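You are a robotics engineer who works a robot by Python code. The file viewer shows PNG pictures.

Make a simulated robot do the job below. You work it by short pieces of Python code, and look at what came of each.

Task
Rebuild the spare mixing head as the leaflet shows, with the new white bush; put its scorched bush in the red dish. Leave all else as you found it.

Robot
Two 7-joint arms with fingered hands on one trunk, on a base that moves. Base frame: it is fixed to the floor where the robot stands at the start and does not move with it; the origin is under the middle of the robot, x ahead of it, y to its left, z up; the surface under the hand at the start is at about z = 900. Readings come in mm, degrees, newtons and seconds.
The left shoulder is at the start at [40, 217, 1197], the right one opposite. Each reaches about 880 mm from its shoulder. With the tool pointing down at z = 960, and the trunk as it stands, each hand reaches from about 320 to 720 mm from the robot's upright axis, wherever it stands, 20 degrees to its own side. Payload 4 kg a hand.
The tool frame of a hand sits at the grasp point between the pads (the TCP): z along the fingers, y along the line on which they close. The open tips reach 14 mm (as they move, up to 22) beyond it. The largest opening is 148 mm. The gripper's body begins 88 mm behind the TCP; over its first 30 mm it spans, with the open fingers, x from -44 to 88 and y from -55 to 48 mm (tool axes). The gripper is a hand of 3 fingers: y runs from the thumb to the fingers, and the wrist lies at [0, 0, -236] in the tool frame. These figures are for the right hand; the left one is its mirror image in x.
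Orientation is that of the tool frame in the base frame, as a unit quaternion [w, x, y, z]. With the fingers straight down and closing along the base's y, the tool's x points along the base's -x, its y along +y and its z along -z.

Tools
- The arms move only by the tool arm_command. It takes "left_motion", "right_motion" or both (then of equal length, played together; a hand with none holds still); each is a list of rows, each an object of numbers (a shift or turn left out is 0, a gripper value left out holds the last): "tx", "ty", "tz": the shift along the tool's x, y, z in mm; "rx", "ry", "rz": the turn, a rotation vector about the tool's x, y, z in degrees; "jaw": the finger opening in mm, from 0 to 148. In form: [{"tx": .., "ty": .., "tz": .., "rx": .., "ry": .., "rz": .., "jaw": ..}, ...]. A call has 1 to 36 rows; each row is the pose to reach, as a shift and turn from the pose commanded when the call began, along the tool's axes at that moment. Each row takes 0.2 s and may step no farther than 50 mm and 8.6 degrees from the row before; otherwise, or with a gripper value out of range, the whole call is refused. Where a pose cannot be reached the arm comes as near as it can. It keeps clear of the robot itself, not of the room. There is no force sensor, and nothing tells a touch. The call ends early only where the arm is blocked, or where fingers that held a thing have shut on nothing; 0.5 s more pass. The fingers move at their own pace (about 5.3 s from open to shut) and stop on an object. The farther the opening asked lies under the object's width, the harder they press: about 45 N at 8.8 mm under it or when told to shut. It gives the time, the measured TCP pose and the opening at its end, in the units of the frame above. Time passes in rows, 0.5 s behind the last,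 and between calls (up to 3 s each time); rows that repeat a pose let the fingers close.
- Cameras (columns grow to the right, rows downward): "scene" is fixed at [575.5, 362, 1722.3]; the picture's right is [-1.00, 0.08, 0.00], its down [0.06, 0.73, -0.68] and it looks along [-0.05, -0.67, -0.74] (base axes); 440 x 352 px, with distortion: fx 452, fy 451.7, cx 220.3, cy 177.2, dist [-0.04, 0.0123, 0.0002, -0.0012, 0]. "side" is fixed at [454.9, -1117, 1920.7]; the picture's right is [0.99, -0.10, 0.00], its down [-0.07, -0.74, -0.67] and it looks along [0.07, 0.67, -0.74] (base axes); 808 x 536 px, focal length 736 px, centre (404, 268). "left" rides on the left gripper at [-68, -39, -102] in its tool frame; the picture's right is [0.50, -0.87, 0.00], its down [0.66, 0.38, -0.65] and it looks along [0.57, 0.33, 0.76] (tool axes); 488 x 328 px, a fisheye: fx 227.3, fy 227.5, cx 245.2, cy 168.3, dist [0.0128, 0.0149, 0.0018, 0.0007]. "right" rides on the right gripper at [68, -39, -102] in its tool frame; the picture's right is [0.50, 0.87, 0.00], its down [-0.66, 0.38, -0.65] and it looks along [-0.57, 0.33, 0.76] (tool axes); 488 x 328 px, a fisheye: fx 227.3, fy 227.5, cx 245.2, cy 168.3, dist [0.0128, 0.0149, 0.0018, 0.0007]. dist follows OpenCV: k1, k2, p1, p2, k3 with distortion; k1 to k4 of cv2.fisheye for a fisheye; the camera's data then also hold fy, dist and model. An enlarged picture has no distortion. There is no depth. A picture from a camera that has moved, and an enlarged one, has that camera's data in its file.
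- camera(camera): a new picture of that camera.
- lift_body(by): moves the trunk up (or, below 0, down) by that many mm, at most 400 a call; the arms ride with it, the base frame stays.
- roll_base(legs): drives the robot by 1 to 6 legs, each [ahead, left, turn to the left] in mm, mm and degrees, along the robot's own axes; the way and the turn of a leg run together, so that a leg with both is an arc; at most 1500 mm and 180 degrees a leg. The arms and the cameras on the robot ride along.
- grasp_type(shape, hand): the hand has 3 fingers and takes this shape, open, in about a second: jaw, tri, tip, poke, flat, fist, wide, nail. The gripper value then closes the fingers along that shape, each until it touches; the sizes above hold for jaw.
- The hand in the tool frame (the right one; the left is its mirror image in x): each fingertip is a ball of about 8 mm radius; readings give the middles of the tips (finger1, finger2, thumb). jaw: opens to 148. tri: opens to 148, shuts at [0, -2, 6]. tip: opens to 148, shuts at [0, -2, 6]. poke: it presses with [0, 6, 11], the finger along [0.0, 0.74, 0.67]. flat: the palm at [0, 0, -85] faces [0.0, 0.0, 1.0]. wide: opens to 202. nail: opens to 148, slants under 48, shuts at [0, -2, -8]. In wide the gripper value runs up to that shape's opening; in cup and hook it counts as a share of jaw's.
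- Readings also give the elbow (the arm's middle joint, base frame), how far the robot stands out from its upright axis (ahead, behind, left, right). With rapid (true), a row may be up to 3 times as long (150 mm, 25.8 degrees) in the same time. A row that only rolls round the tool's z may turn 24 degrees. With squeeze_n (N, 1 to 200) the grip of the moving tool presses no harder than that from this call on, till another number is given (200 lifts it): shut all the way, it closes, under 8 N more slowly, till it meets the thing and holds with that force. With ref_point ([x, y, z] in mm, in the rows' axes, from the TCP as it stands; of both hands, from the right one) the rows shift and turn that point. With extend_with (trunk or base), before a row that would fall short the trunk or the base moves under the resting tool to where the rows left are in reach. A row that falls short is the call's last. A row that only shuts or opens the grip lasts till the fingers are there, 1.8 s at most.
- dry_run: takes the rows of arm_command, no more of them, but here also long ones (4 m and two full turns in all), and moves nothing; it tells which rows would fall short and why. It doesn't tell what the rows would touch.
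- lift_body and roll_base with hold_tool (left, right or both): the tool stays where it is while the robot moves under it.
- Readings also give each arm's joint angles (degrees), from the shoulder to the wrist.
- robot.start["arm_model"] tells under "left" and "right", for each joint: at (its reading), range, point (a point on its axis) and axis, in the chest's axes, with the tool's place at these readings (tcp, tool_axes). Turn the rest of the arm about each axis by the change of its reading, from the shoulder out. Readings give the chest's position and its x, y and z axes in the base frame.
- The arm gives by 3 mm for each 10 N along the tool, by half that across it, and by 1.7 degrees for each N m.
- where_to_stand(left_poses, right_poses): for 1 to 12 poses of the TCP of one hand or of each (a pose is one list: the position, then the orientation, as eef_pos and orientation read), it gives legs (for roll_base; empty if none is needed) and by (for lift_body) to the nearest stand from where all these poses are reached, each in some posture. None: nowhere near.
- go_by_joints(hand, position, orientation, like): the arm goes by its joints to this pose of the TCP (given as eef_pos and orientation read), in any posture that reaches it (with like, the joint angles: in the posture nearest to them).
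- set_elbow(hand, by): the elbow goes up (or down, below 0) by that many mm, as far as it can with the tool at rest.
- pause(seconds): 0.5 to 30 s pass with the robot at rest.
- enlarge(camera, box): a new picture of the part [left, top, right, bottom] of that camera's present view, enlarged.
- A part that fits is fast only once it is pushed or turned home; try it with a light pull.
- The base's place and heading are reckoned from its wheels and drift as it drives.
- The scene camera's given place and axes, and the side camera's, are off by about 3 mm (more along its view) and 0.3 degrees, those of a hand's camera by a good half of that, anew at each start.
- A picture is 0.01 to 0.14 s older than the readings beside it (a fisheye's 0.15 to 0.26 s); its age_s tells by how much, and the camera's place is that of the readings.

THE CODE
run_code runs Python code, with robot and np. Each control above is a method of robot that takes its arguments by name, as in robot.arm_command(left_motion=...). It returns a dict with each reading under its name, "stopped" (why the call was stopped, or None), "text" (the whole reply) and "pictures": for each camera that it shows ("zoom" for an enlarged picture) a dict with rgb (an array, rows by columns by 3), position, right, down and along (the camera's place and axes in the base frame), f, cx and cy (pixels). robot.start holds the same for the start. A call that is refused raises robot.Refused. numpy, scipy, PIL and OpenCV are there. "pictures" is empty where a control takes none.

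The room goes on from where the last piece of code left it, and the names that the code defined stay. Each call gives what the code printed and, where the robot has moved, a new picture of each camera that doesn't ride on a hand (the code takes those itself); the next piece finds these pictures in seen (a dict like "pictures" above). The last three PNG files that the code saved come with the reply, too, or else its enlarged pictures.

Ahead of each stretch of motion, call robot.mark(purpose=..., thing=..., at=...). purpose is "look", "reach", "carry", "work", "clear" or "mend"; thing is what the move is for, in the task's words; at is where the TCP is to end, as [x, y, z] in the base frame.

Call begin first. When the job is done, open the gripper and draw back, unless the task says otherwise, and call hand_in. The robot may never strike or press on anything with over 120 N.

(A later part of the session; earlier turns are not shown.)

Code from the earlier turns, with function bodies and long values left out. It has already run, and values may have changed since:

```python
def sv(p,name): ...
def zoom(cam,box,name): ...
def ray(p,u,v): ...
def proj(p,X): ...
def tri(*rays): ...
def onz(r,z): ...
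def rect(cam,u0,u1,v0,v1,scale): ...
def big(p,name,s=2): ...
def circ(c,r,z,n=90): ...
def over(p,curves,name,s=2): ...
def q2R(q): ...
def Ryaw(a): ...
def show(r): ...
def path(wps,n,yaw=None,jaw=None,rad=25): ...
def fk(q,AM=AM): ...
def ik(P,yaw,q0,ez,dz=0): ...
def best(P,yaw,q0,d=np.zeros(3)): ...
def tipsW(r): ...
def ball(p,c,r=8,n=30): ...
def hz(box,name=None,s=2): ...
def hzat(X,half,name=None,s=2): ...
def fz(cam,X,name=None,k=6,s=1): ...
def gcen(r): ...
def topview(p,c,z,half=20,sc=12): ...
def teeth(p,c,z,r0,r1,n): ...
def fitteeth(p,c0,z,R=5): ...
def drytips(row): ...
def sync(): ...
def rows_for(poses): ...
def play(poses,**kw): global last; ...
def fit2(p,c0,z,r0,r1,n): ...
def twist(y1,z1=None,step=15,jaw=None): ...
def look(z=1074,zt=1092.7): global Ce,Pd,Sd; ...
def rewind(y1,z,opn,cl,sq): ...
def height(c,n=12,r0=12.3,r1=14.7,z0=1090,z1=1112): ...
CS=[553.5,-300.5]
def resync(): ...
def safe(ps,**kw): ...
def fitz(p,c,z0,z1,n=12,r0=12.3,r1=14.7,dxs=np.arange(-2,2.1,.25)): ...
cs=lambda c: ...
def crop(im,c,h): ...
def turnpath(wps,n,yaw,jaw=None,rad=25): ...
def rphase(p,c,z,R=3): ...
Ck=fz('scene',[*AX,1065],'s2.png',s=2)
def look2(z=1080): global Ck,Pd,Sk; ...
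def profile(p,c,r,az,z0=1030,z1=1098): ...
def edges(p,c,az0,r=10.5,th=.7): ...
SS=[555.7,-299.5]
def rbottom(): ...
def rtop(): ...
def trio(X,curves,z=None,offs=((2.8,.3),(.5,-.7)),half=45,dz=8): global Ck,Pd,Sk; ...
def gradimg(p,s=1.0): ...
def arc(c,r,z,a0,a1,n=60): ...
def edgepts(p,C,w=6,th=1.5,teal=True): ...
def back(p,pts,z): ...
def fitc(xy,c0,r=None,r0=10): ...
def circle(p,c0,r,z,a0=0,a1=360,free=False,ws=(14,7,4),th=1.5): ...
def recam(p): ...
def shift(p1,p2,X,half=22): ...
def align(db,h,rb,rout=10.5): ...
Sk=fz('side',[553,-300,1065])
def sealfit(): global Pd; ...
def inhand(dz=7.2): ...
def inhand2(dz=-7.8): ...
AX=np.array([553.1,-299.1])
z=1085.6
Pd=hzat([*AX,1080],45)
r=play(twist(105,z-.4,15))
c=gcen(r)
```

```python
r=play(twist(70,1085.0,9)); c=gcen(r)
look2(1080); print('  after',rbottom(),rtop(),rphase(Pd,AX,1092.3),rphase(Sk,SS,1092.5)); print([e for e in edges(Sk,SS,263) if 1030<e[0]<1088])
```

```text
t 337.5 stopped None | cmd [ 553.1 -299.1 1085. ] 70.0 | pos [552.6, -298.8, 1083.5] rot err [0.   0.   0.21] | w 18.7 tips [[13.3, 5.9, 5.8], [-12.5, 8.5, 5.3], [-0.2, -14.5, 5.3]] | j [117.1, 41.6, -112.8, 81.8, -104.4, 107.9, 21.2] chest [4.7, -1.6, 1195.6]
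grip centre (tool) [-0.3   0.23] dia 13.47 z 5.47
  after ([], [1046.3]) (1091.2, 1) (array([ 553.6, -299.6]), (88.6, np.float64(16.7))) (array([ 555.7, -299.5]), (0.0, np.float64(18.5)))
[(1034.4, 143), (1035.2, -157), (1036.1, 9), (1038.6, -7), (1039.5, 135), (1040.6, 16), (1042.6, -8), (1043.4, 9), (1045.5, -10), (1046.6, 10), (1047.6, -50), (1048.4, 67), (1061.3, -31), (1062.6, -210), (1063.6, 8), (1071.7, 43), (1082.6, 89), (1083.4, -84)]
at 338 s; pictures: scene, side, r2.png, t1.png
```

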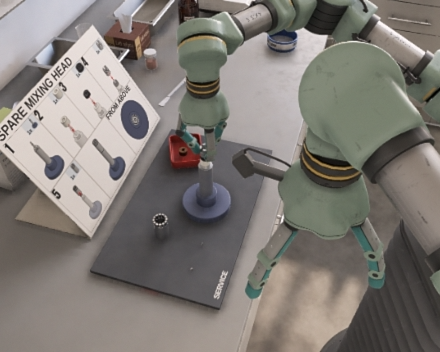

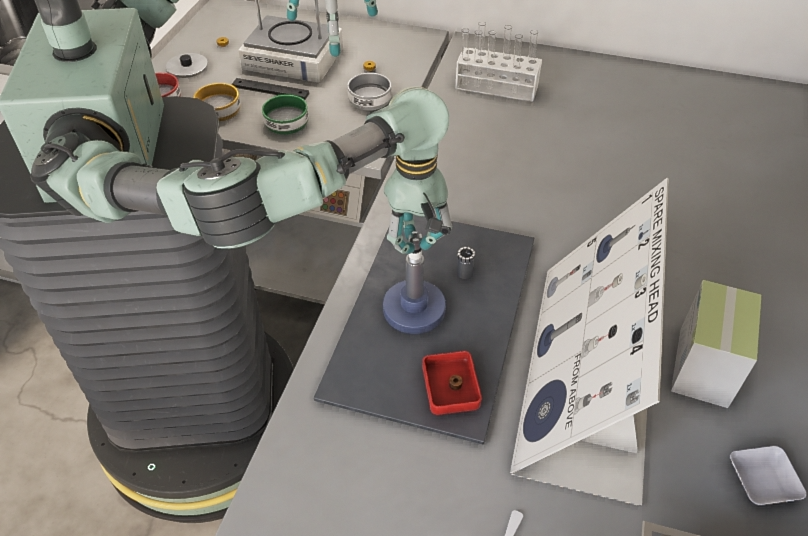

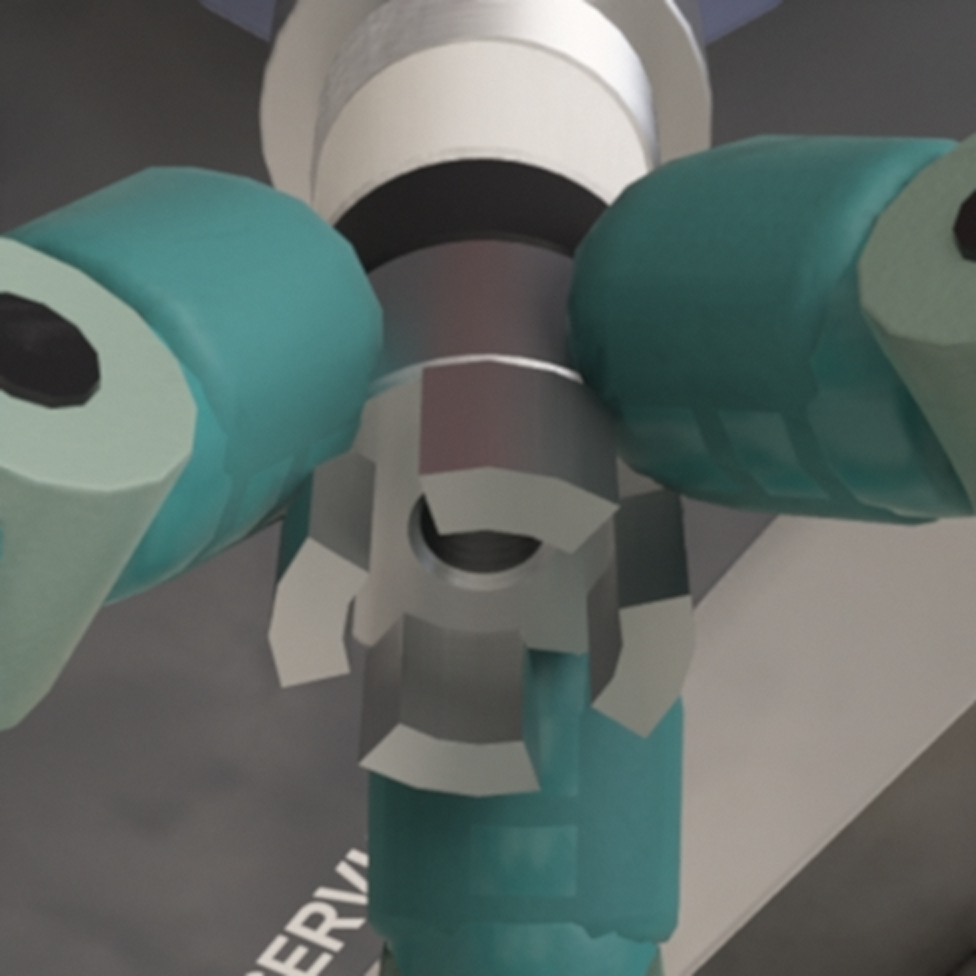

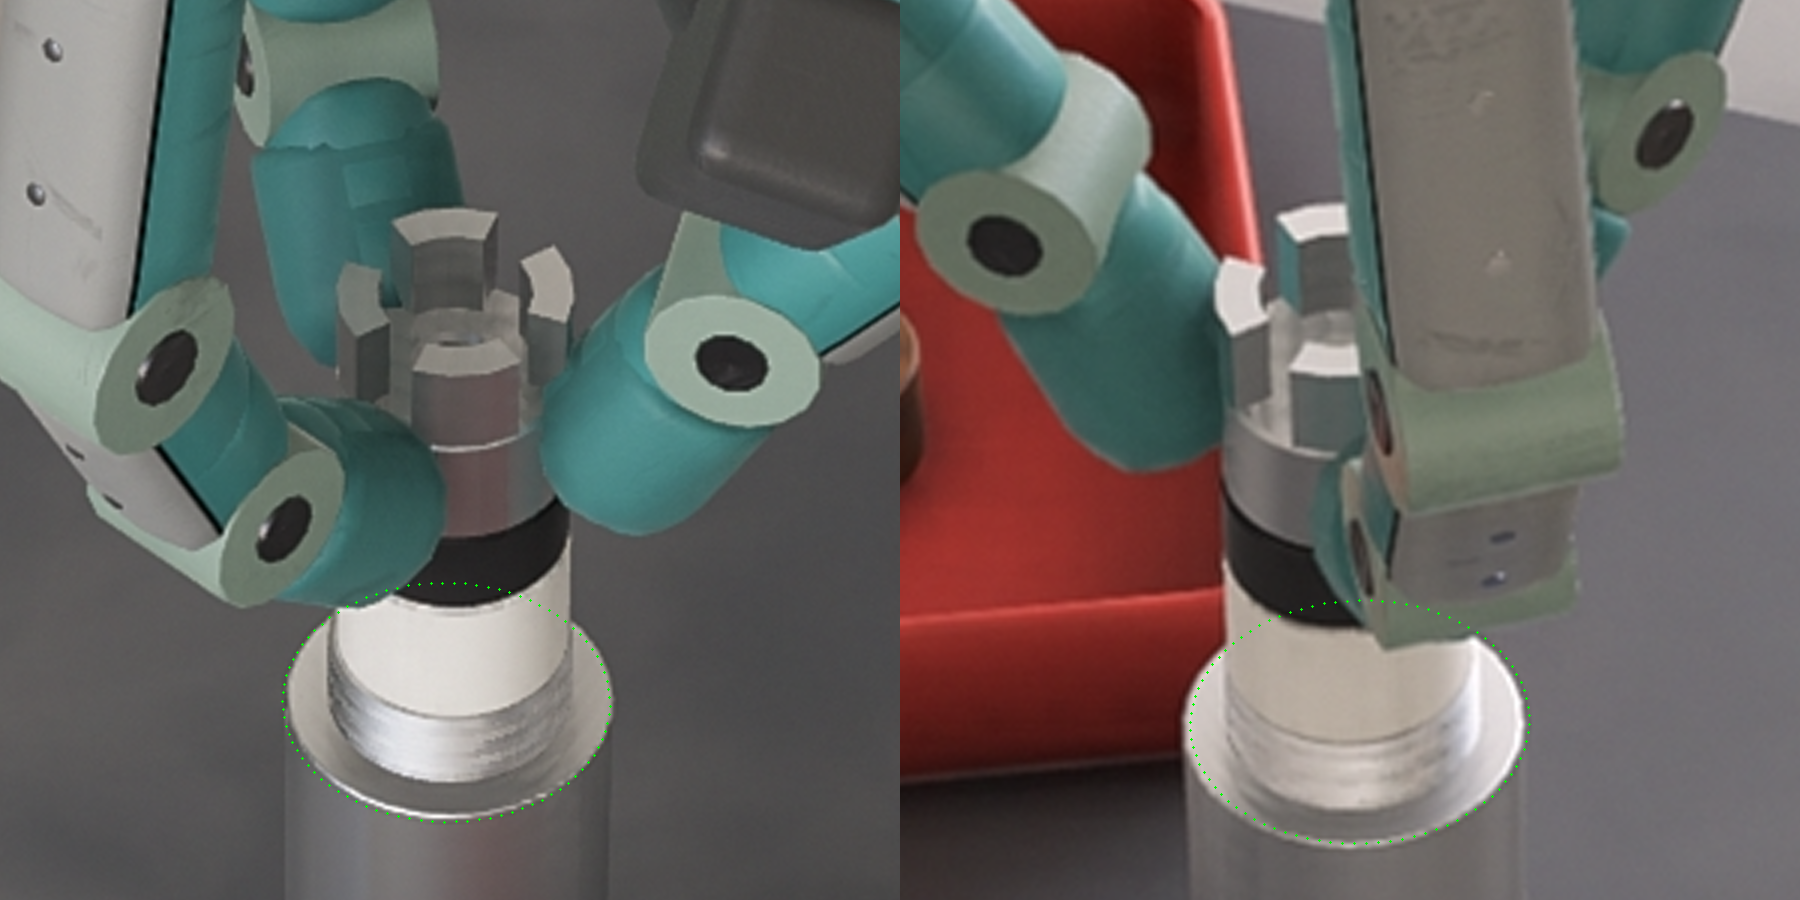

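```python
r=play(twist(42,1085.0,8)); c=gcen(r)
look2(1080); print('  after',rphase(Pd,AX,1092.3),rphase(Sk,SS,1092.5)); print([e for e in edges(Sk,SS,263) if 1030<e[0]<1088])
```

```text
t 339.1 stopped None | cmd [ 553.1 -299.1 1085. ] 42.0 | pos [551.8, -300.9, 1084.9] rot err [ 0.11  0.04 -0.16] | w 18.2 tips [[12.6, 4.3, 4.8], [-13.3, 11.0, 4.8], [-0.2, -14.5, 5.3]] | j [115.9, 41.9, -110.8, 81.7, -106.2, 109.4, 49.1] chest [4.1, -1.9, 1195.7]
grip centre (tool) [-2.17  0.6 ] dia 14.46 z 4.97
  after (array([ 554.1, -299.1]), (79.9, np.float64(19.7))) (array([ 555.7, -299.5]), (78.9, np.float64(20.2)))
[(1034.5, 137), (1035.3, -149), (1036.2, 10), (1038.7, -8), (1039.6, 128), (1040.6, 16), (1047.8, -58), (1048.5, 75), (1061.4, -26), (1062.7, -193), (1070.7, 8), (1071.8, 78), (1082.7, 118), (1083.5, -117)]
at 339 s; pictures: scene, side, r2.png, t1.png
```

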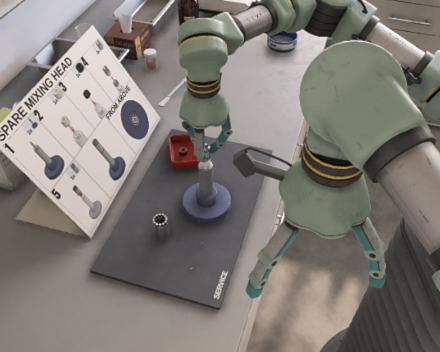

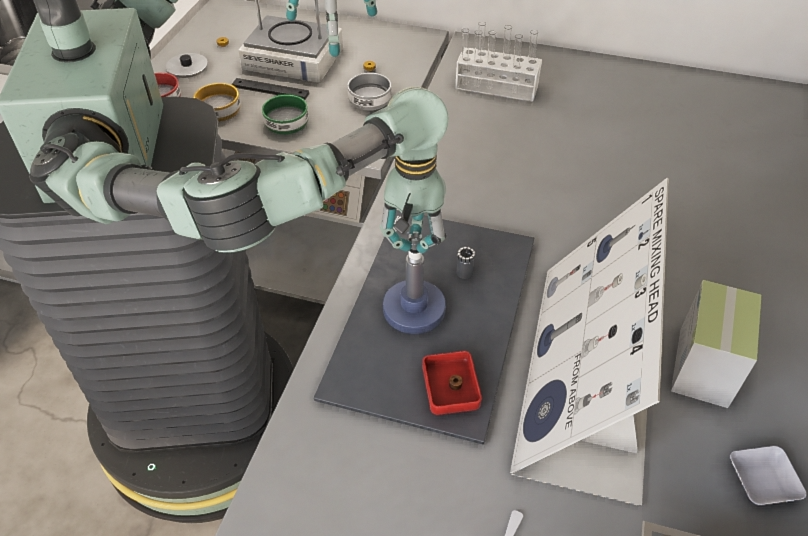

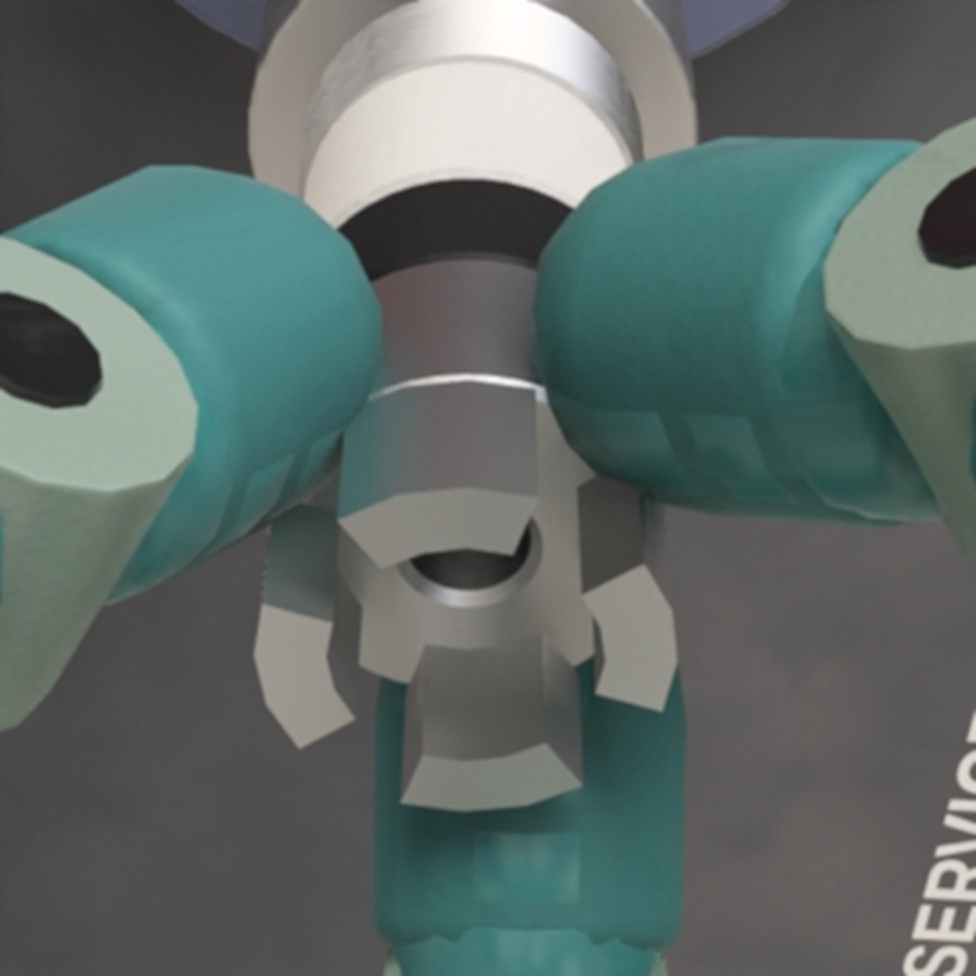

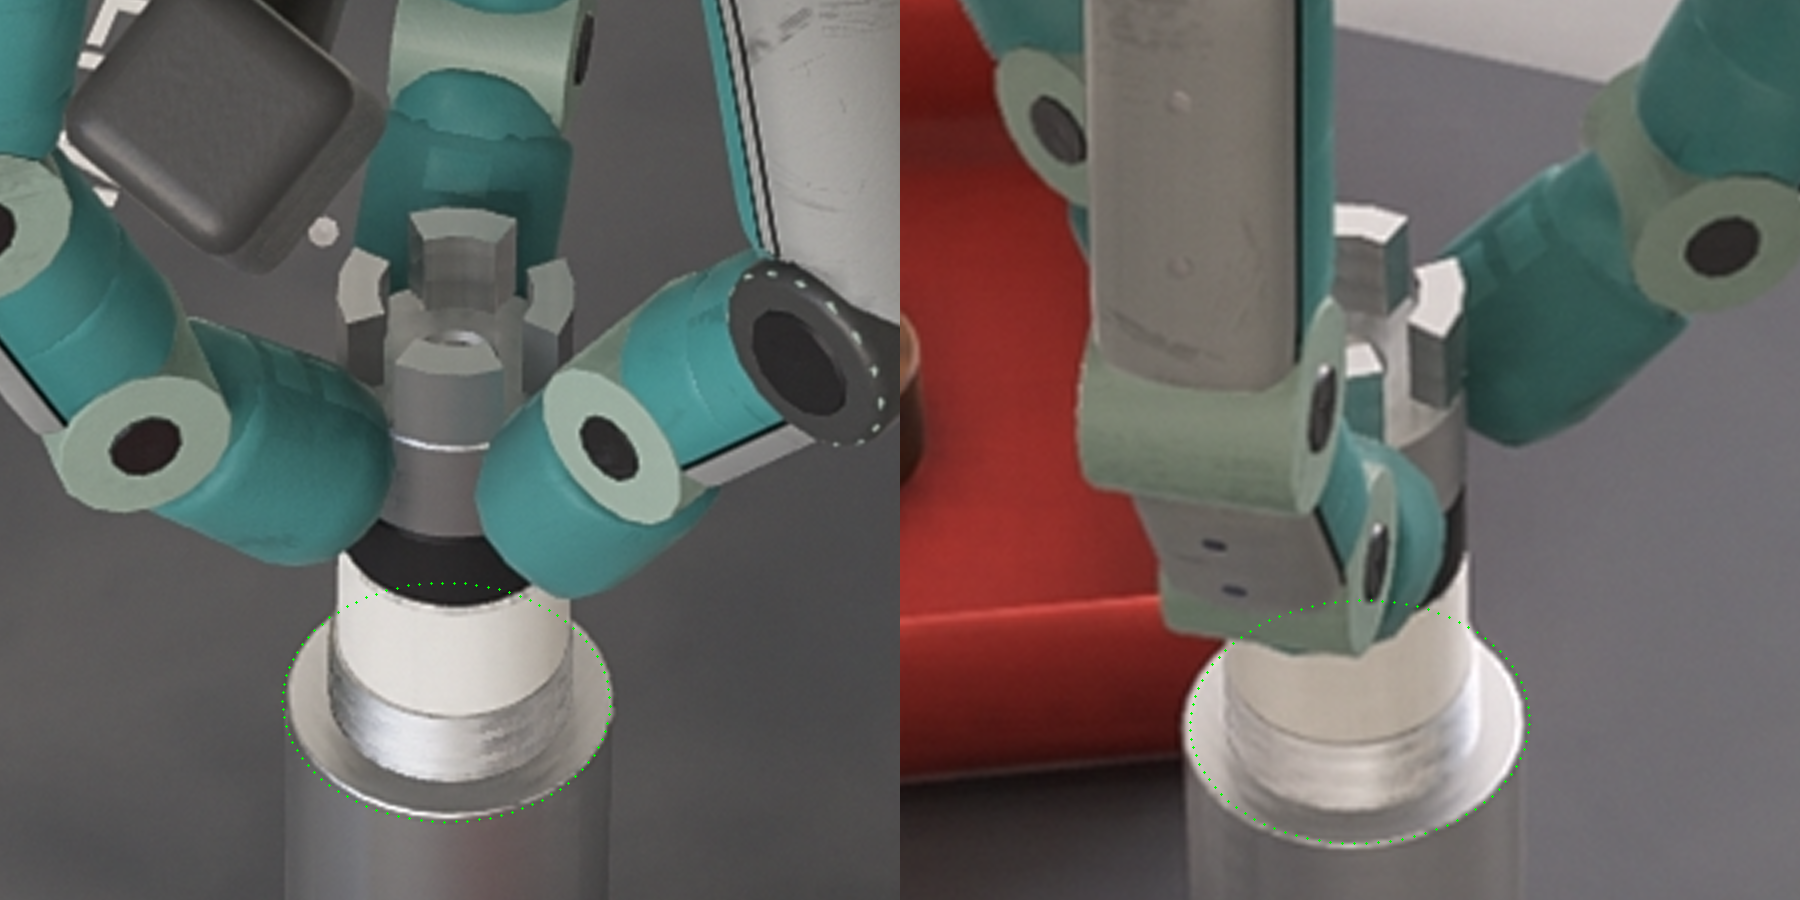

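```python
S0=Sk
r=play(twist(28,1085.0,7)); c=gcen(r)
look2(1080); print('  after',rphase(Pd,AX,1092.3),rphase(Sk,SS,1092.5)); print([e for e in edges(Sk,SS,263) if 1030<e[0]<1088])
```

```text
t 340.3 stopped None | cmd [ 553.1 -299.1 1085. ] 28.0 | pos [556.3, -299.4, 1084.7] rot err [ 0.14 -0.08  0.02] | w 15.0 tips [[-4.7, 13.8, -1.3], [-9.5, -8.8, -1.0], [0.1, -14.0, 4.1]] | j [116.0, 41.8, -111.0, 81.7, -106.0, 108.9, 63.4] chest [7.2, -2.1, 1196.4]
grip centre (tool) [1.8  0.61] dia 13.42 z 0.6
  after (array([ 550.1, -300.1]), (78.2, np.float64(21.2))) (array([ 555.7, -299.5]), (79.8, np.float64(24.2)))
[(1034.7, 134), (1035.5, -143), (1036.3, 7), (1038.8, -8), (1039.7, 128), (1040.8, 13), (1041.8, -8), (1042.7, 10), (1047.0, 8), (1047.9, -86), (1048.6, 108), (1061.6, -16), (1062.9, -217), (1063.9, 10), (1070.7, 7), (1071.9, 78), (1082.8, 114), (1083.6, -108)]
at 340 s; pictures: scene, side, r2.png, t1.png
```

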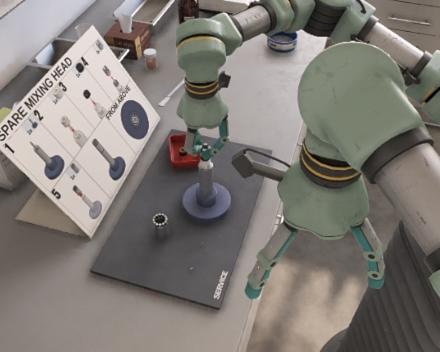

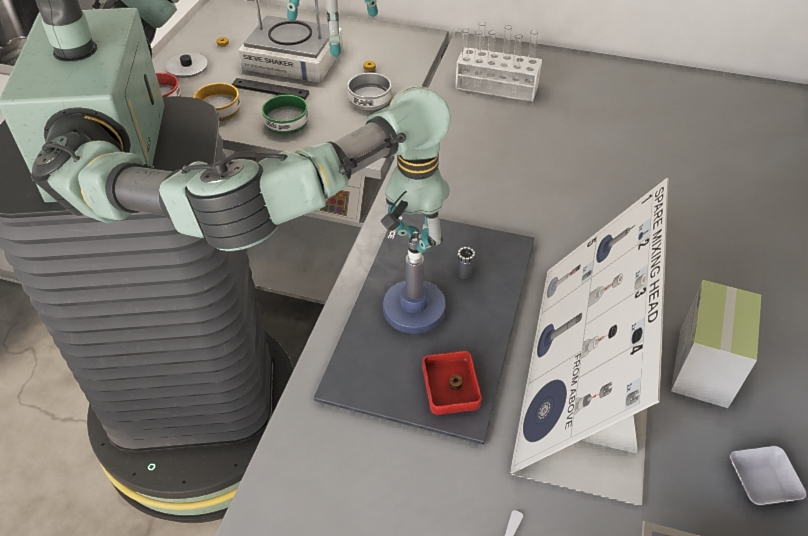

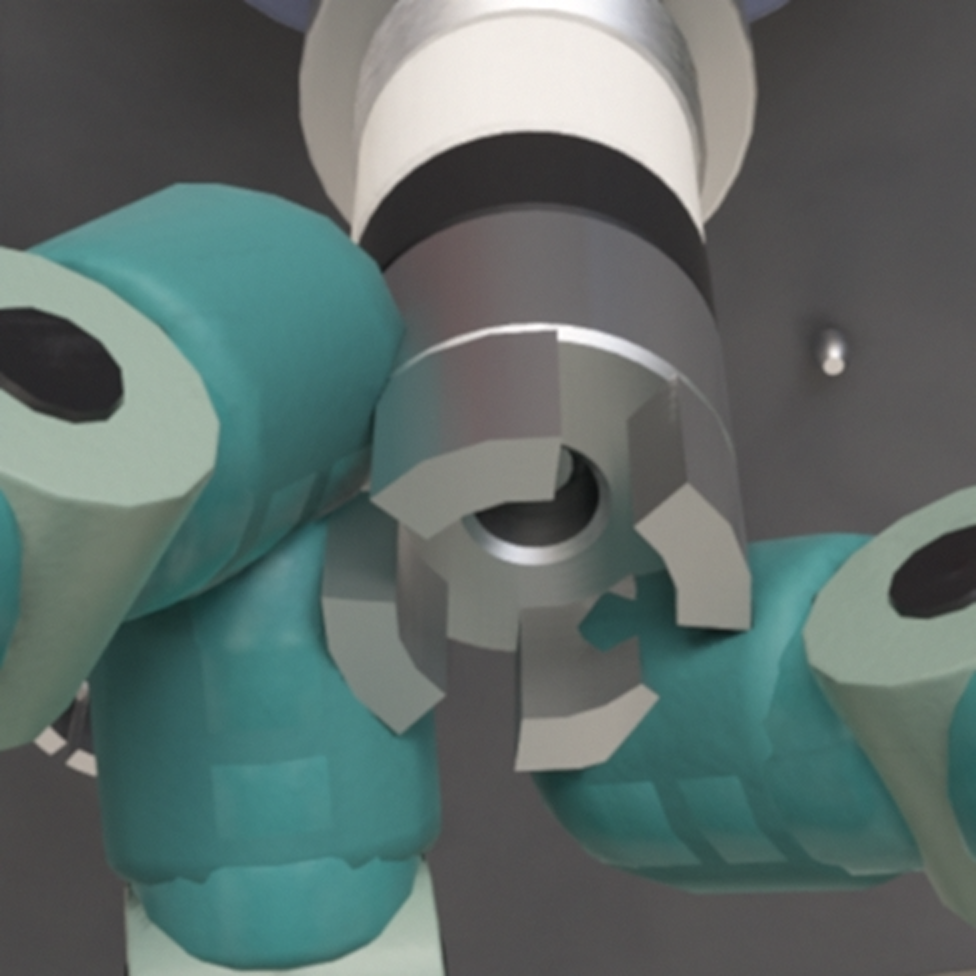

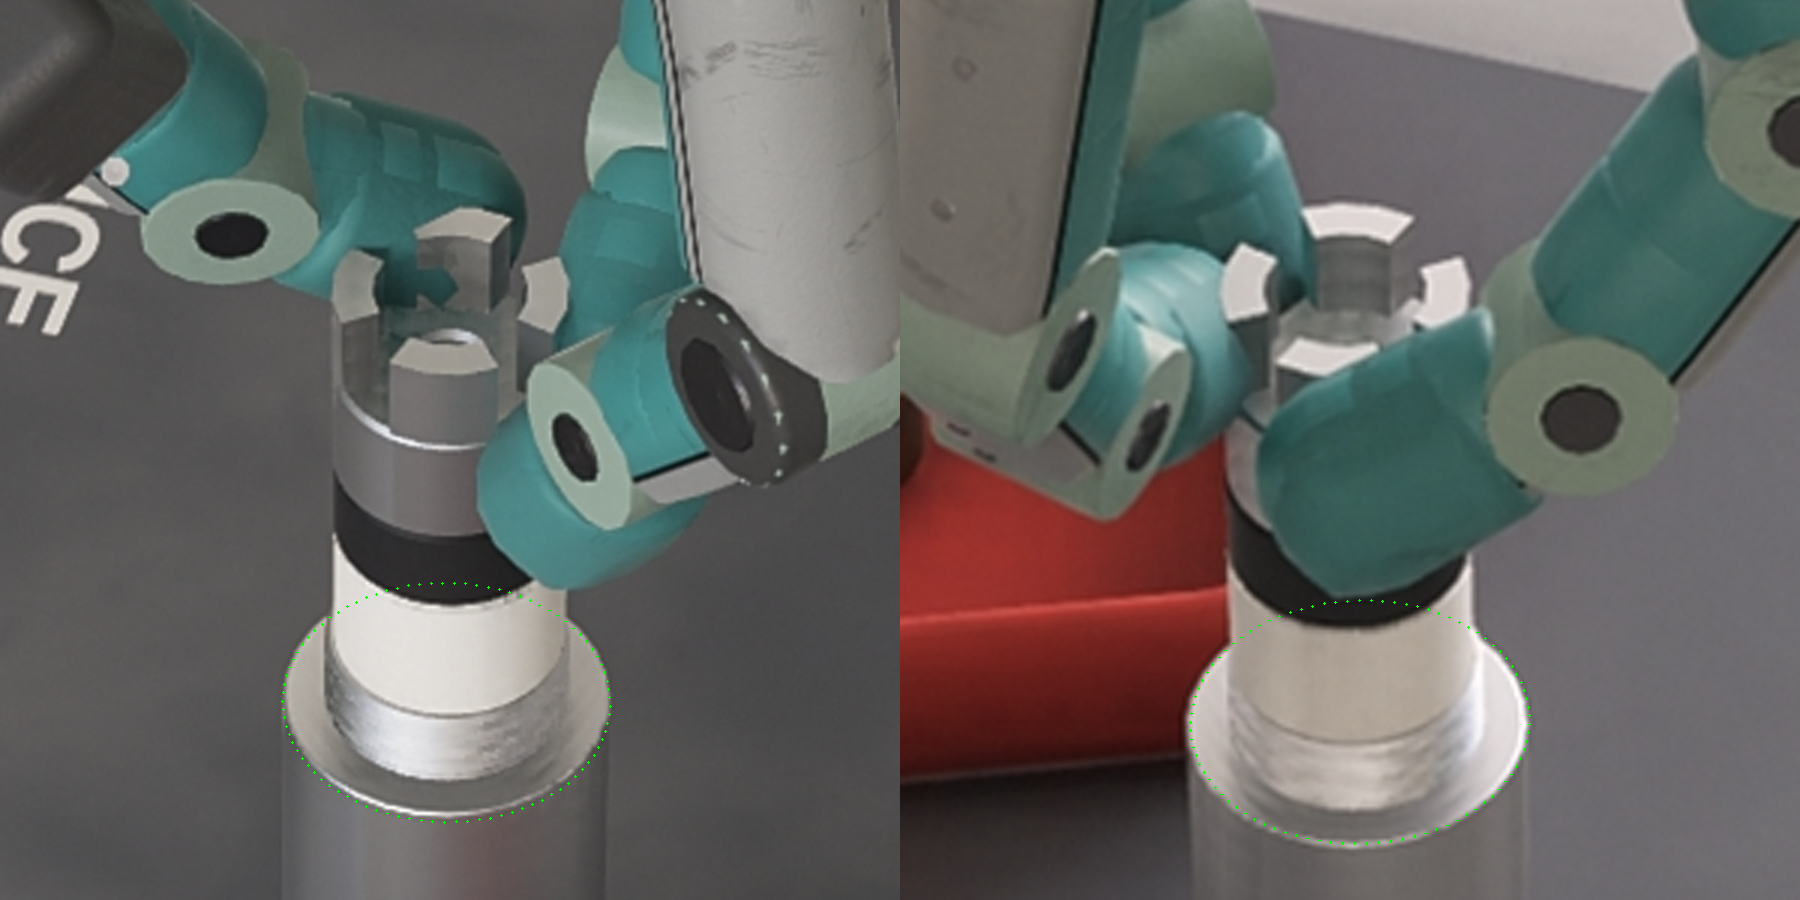

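```python
robot.mark(purpose="mend",thing="rotor",at=[*AX,1085.0])
r=play([([*AX,1085.0],28,34),([*AX,1085.0],28,34)]); c=gcen(r)
look2(1080); print('  after',rphase(Pd,AX,1092.3),rphase(Sk,SS,1092.5)); print([e for e in edges(Sk,SS,263) if 1030<e[0]<1088])
print(circle(Sk,SS,15,1039,263-110,263+110,ws=(5,3,2),th=.5))
```

```text
t 341.7 stopped None | cmd [ 553.1 -299.1 1085. ] 28.0 | pos [551.9, -297.2, 1084.8] rot err [0.22 0.06 0.13] | w 34.2 tips [[21.4, 12.3, 6.5], [-22.4, 11.9, 5.8], [0.2, -24.0, 5.8]] | j [116.0, 41.8, -111.0, 81.7, -105.7, 109.0, 63.2] chest [6.4, -1.5, 1196.1]
grip centre (tool) [-0.4   0.69] dia 33.39 z 6.03
  after (array([ 553.1, -300.6]), (81.2, np.float64(20.1))) (array([ 555.7, -299.5]), (78.8, np.float64(23.4)))
[(1034.6, 131), (1035.3, -141), (1039.6, 128), (1040.7, 15), (1041.6, -9), (1046.7, 12), (1047.8, -71), (1048.5, 85), (1061.4, -14), (1062.7, -211), (1063.7, 8), (1070.7, 11), (1071.8, 79), (1082.7, 123), (1083.5, -123)]
(array([ 556.25, -298.53]), 0.15, 83)
at 342 s; pictures: scene, side, r2.png, t1.png
```

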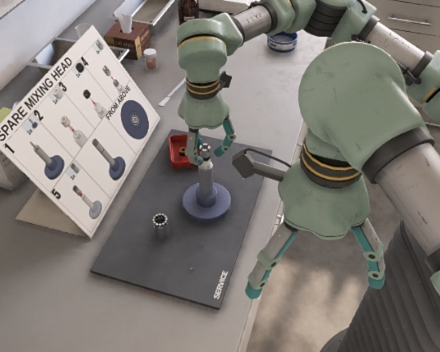

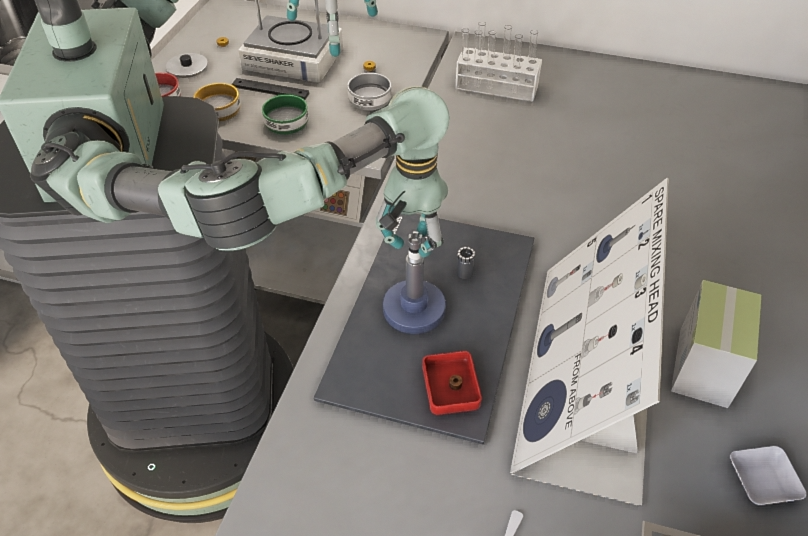

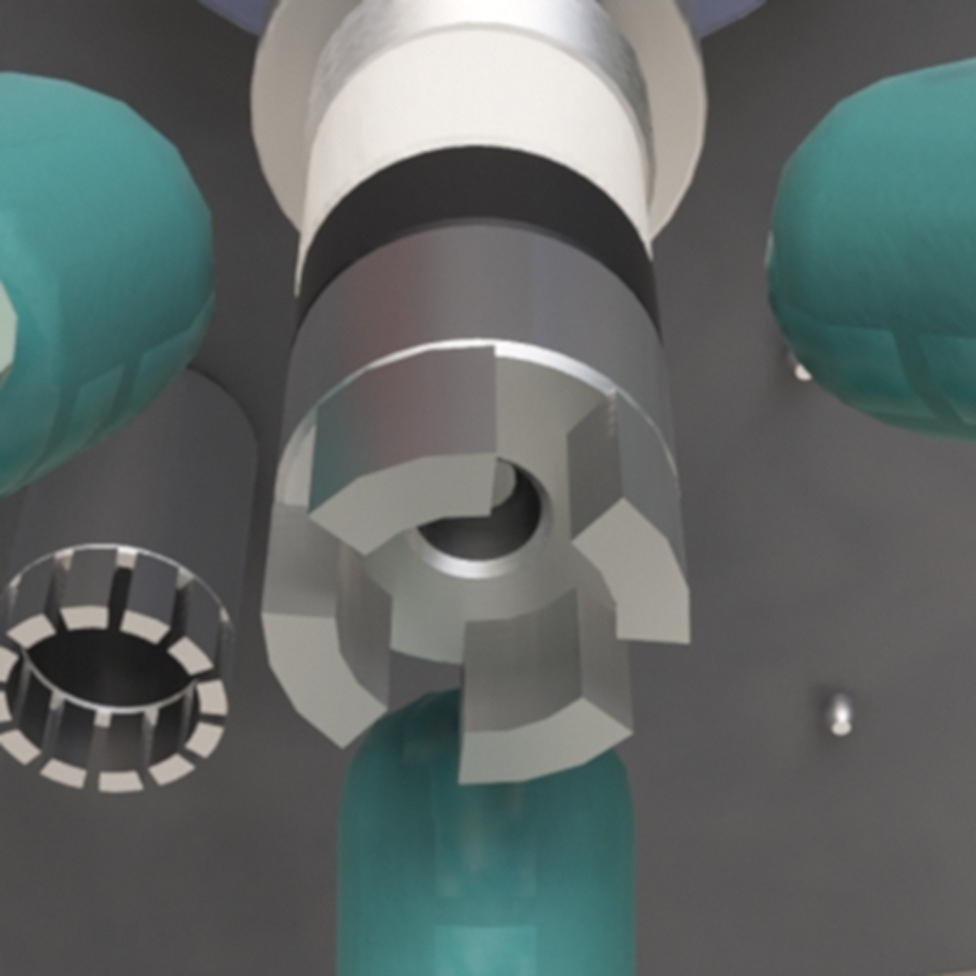

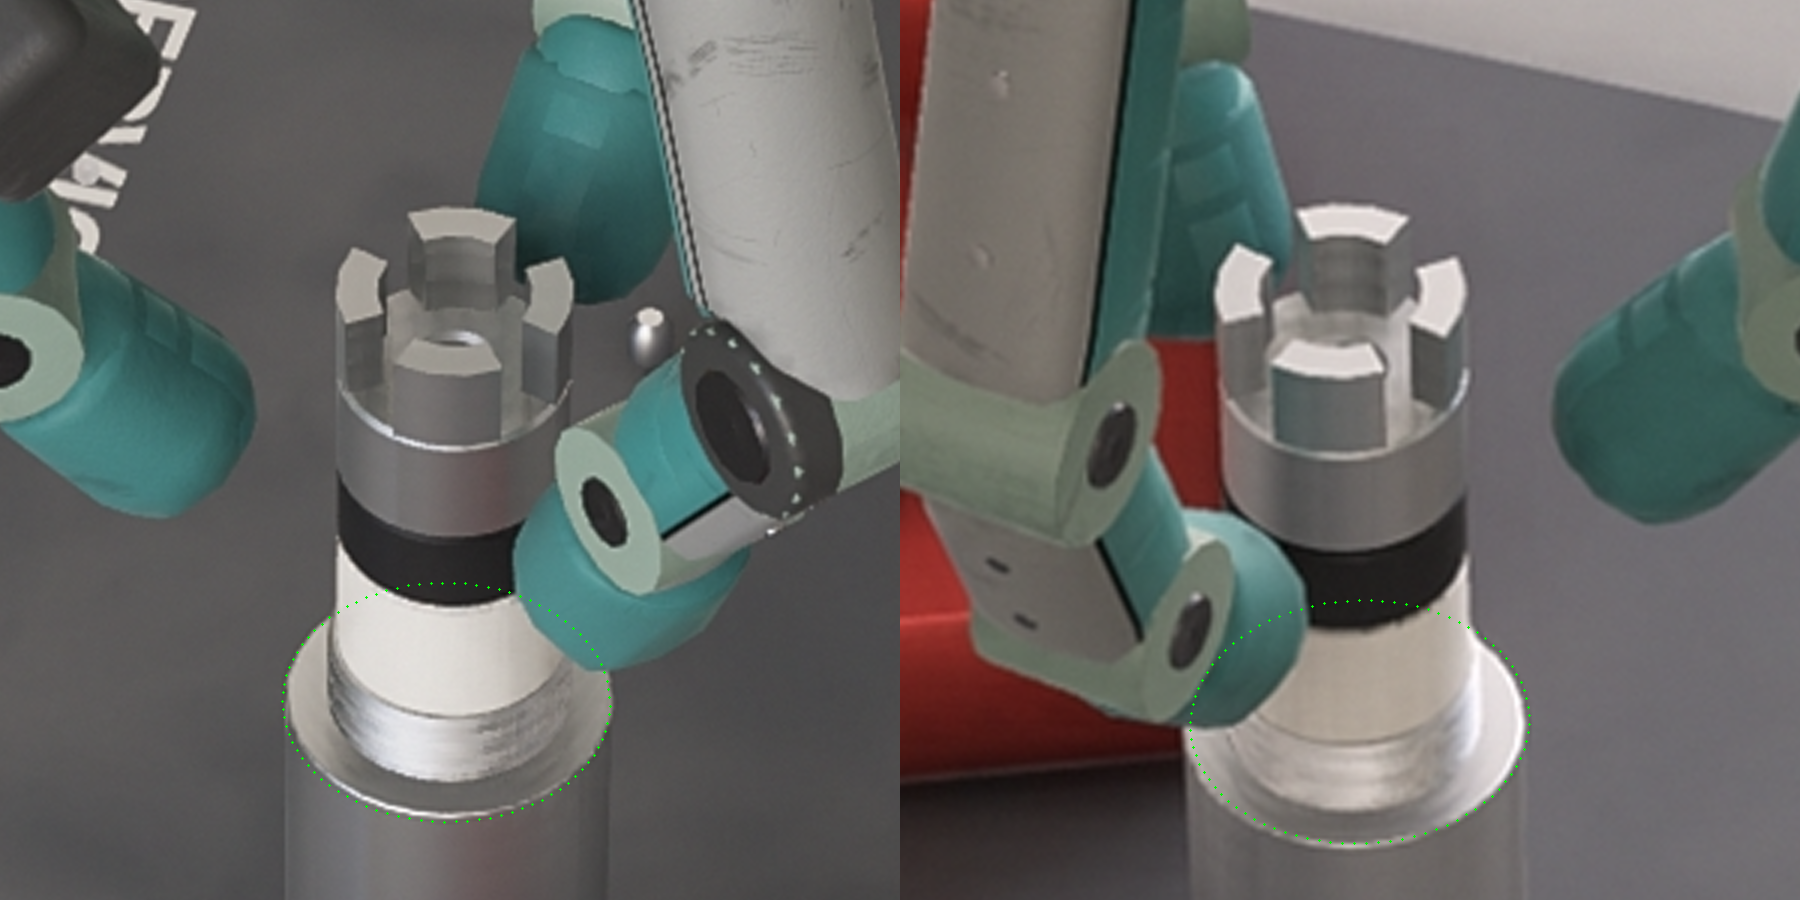

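```python
AX=np.array([553.2,-299.3])
robot.mark(purpose="work",thing="rotor",at=[*AX,1085.0])
r=play([([*AX,1085.0],28,10)],squeeze_n=20); c=gcen(r)
assert np.linalg.norm(c)<2.0 and r['right_grip_width']>15
r=play(twist(0,1085.0,8)); c=gcen(r)
look2(1080); print('  after',rbottom(),rtop(),rphase(Pd,AX,1092.3),rphase(Ck,CS,1091.4),rphase(Sk,SS,1092.5))
```

```text
t 343.4 stopped None | cmd [ 553.2 -299.3 1085. ] 28.0 | pos [553.4, -297.8, 1084.1] rot err [0.19 0.17 0.13] | w 20.6 tips [[13.5, 8.7, 4.3], [-13.3, 7.5, 3.6], [0.1, -15.5, 4.7]] | j [115.9, 41.8, -111.1, 81.5, -105.7, 109.0, 63.0] chest [6.5, -1.7, 1196.1]
grip centre (tool) [0.46 0.11] dia 15.23 z 4.2
t 344.7 stopped None | cmd [ 553.2 -299.3 1085. ] 0.0 | pos [553.5, -297.8, 1083.4] rot err [0.11 0.23 0.23] | w 20.6 tips [[14.8, 5.0, 5.6], [-10.7, 9.0, 4.1], [-0.3, -16.0, 4.3]] | j [114.8, 42.0, -109.0, 81.4, -107.7, 110.8, 90.3] chest [6.8, -1.4, 1196.1]
grip centre (tool) [ 0.82 -0.87] dia 14.34 z 4.67
  after ([(1070.4, 97), (1081.3, 71)], [1046.2]) (1091.2, 0.5) (array([ 552.2, -299.8]), (78.2, np.float64(19.1))) (array([ 554., -300.]), (80.5, np.float64(26.0))) (array([ 552.7, -302.5]), (45.8, np.float64(10.8)))
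at 345 s; pictures: scene, side, r2.png, t1.png
```

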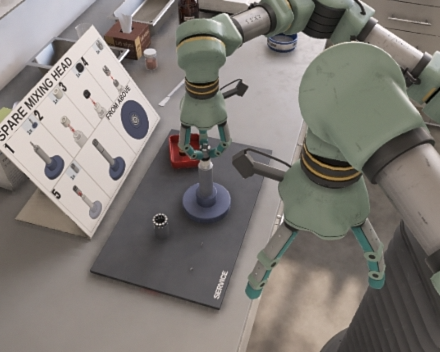

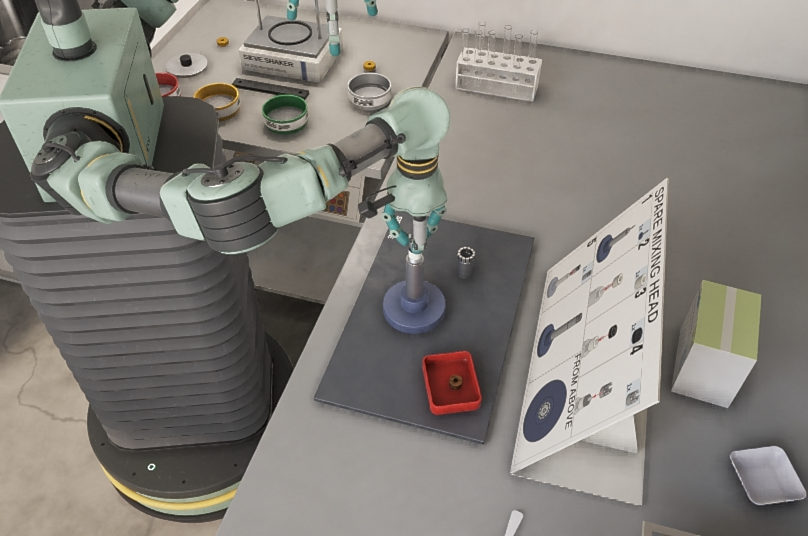

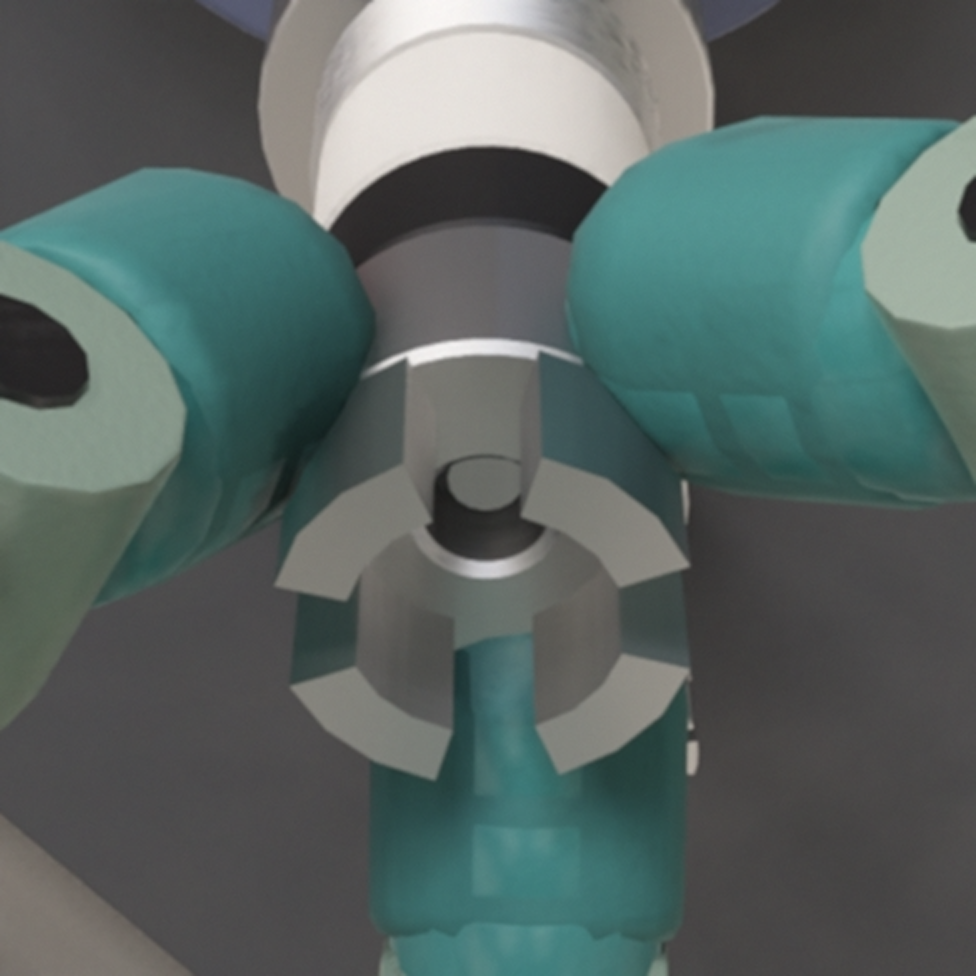

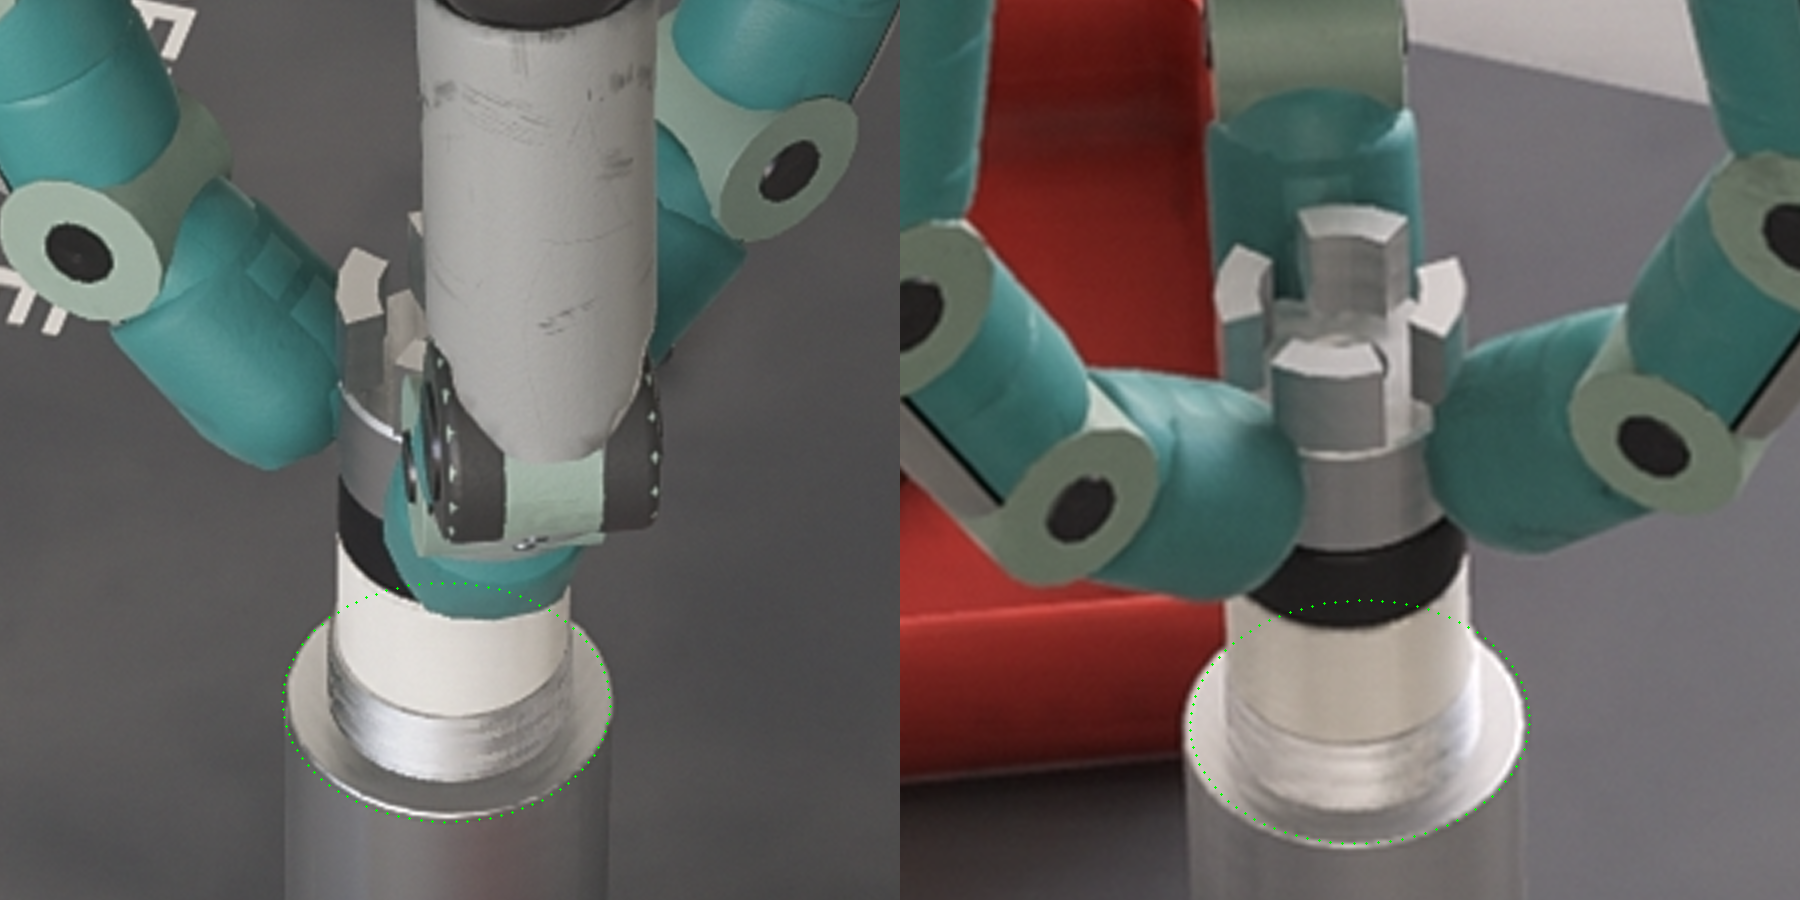

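```python
robot.mark(purpose="work",thing="rotor",at=[*AX,1087.5])
r=play([([*AX,1086.2],5,None),([*AX,1087.5],10,None)]); c=gcen(r)
print('pull',rbottom(),rtop())
robot.mark(purpose="clear",thing="rotor",at=[*AX,1087.5])
r=play([([*AX,1087.5],10,36)])
ps_=fz('scene',[654.6,-222.6,940],'s2.png',s=2); print('scene stator',fitteeth(ps_,np.array([654.6,-222.6]),963.5,R=3))
ps_=fz('side',[654.6,-222.6,940],'s1.png',s=1); print('side stator',fitteeth(ps_,np.array([657.4,-222.6]),963.5,R=3))
```

```text
t 345.6 stopped None | cmd [ 553.2 -299.3 1087.5] 10.0 | pos [553.7, -297.7, 1085.1] rot err [ 0.32  0.26 -0.48] | w 20.7 tips [[11.9, 8.9, 4.7], [-13.3, 4.5, 3.8], [0.8, -15.5, 5.5]] | j [115.2, 42.0, -109.5, 81.5, -107.1, 110.2, 81.1] chest [6.5, -1.8, 1196.1]
grip centre (tool) [ 0.59 -0.68] dia 13.65 z 4.67
pull ([(1070.4, 95), (1081.3, 70)], [1046.2]) (1091.0, 0.5)
t 347.8 stopped None | cmd [ 553.2 -299.3 1087.5] 10.0 | pos [554.2, -298.5, 1087.8] rot err [ 0.36 -0.2  -0.02] | w 35.8 tips [[21.6, 13.0, 5.1], [-22.0, 13.4, 6.2], [0.2, -25.7, 5.9]] | j [115.4, 42.0, -109.5, 81.5, -107.1, 110.3, 80.6] chest [6.4, -1.6, 1196.1]
scene stator (array([ 656.1, -222.6]), (1.3, np.float64(35.5)), (1.2, np.float64(4.1)))
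side stator (array([ 657.9, -224.1]), (0.9, np.float64(32.0)), (70.5, np.float64(1.9)))
at 348 s; pictures: scene, side, s2.png, s1.png
```

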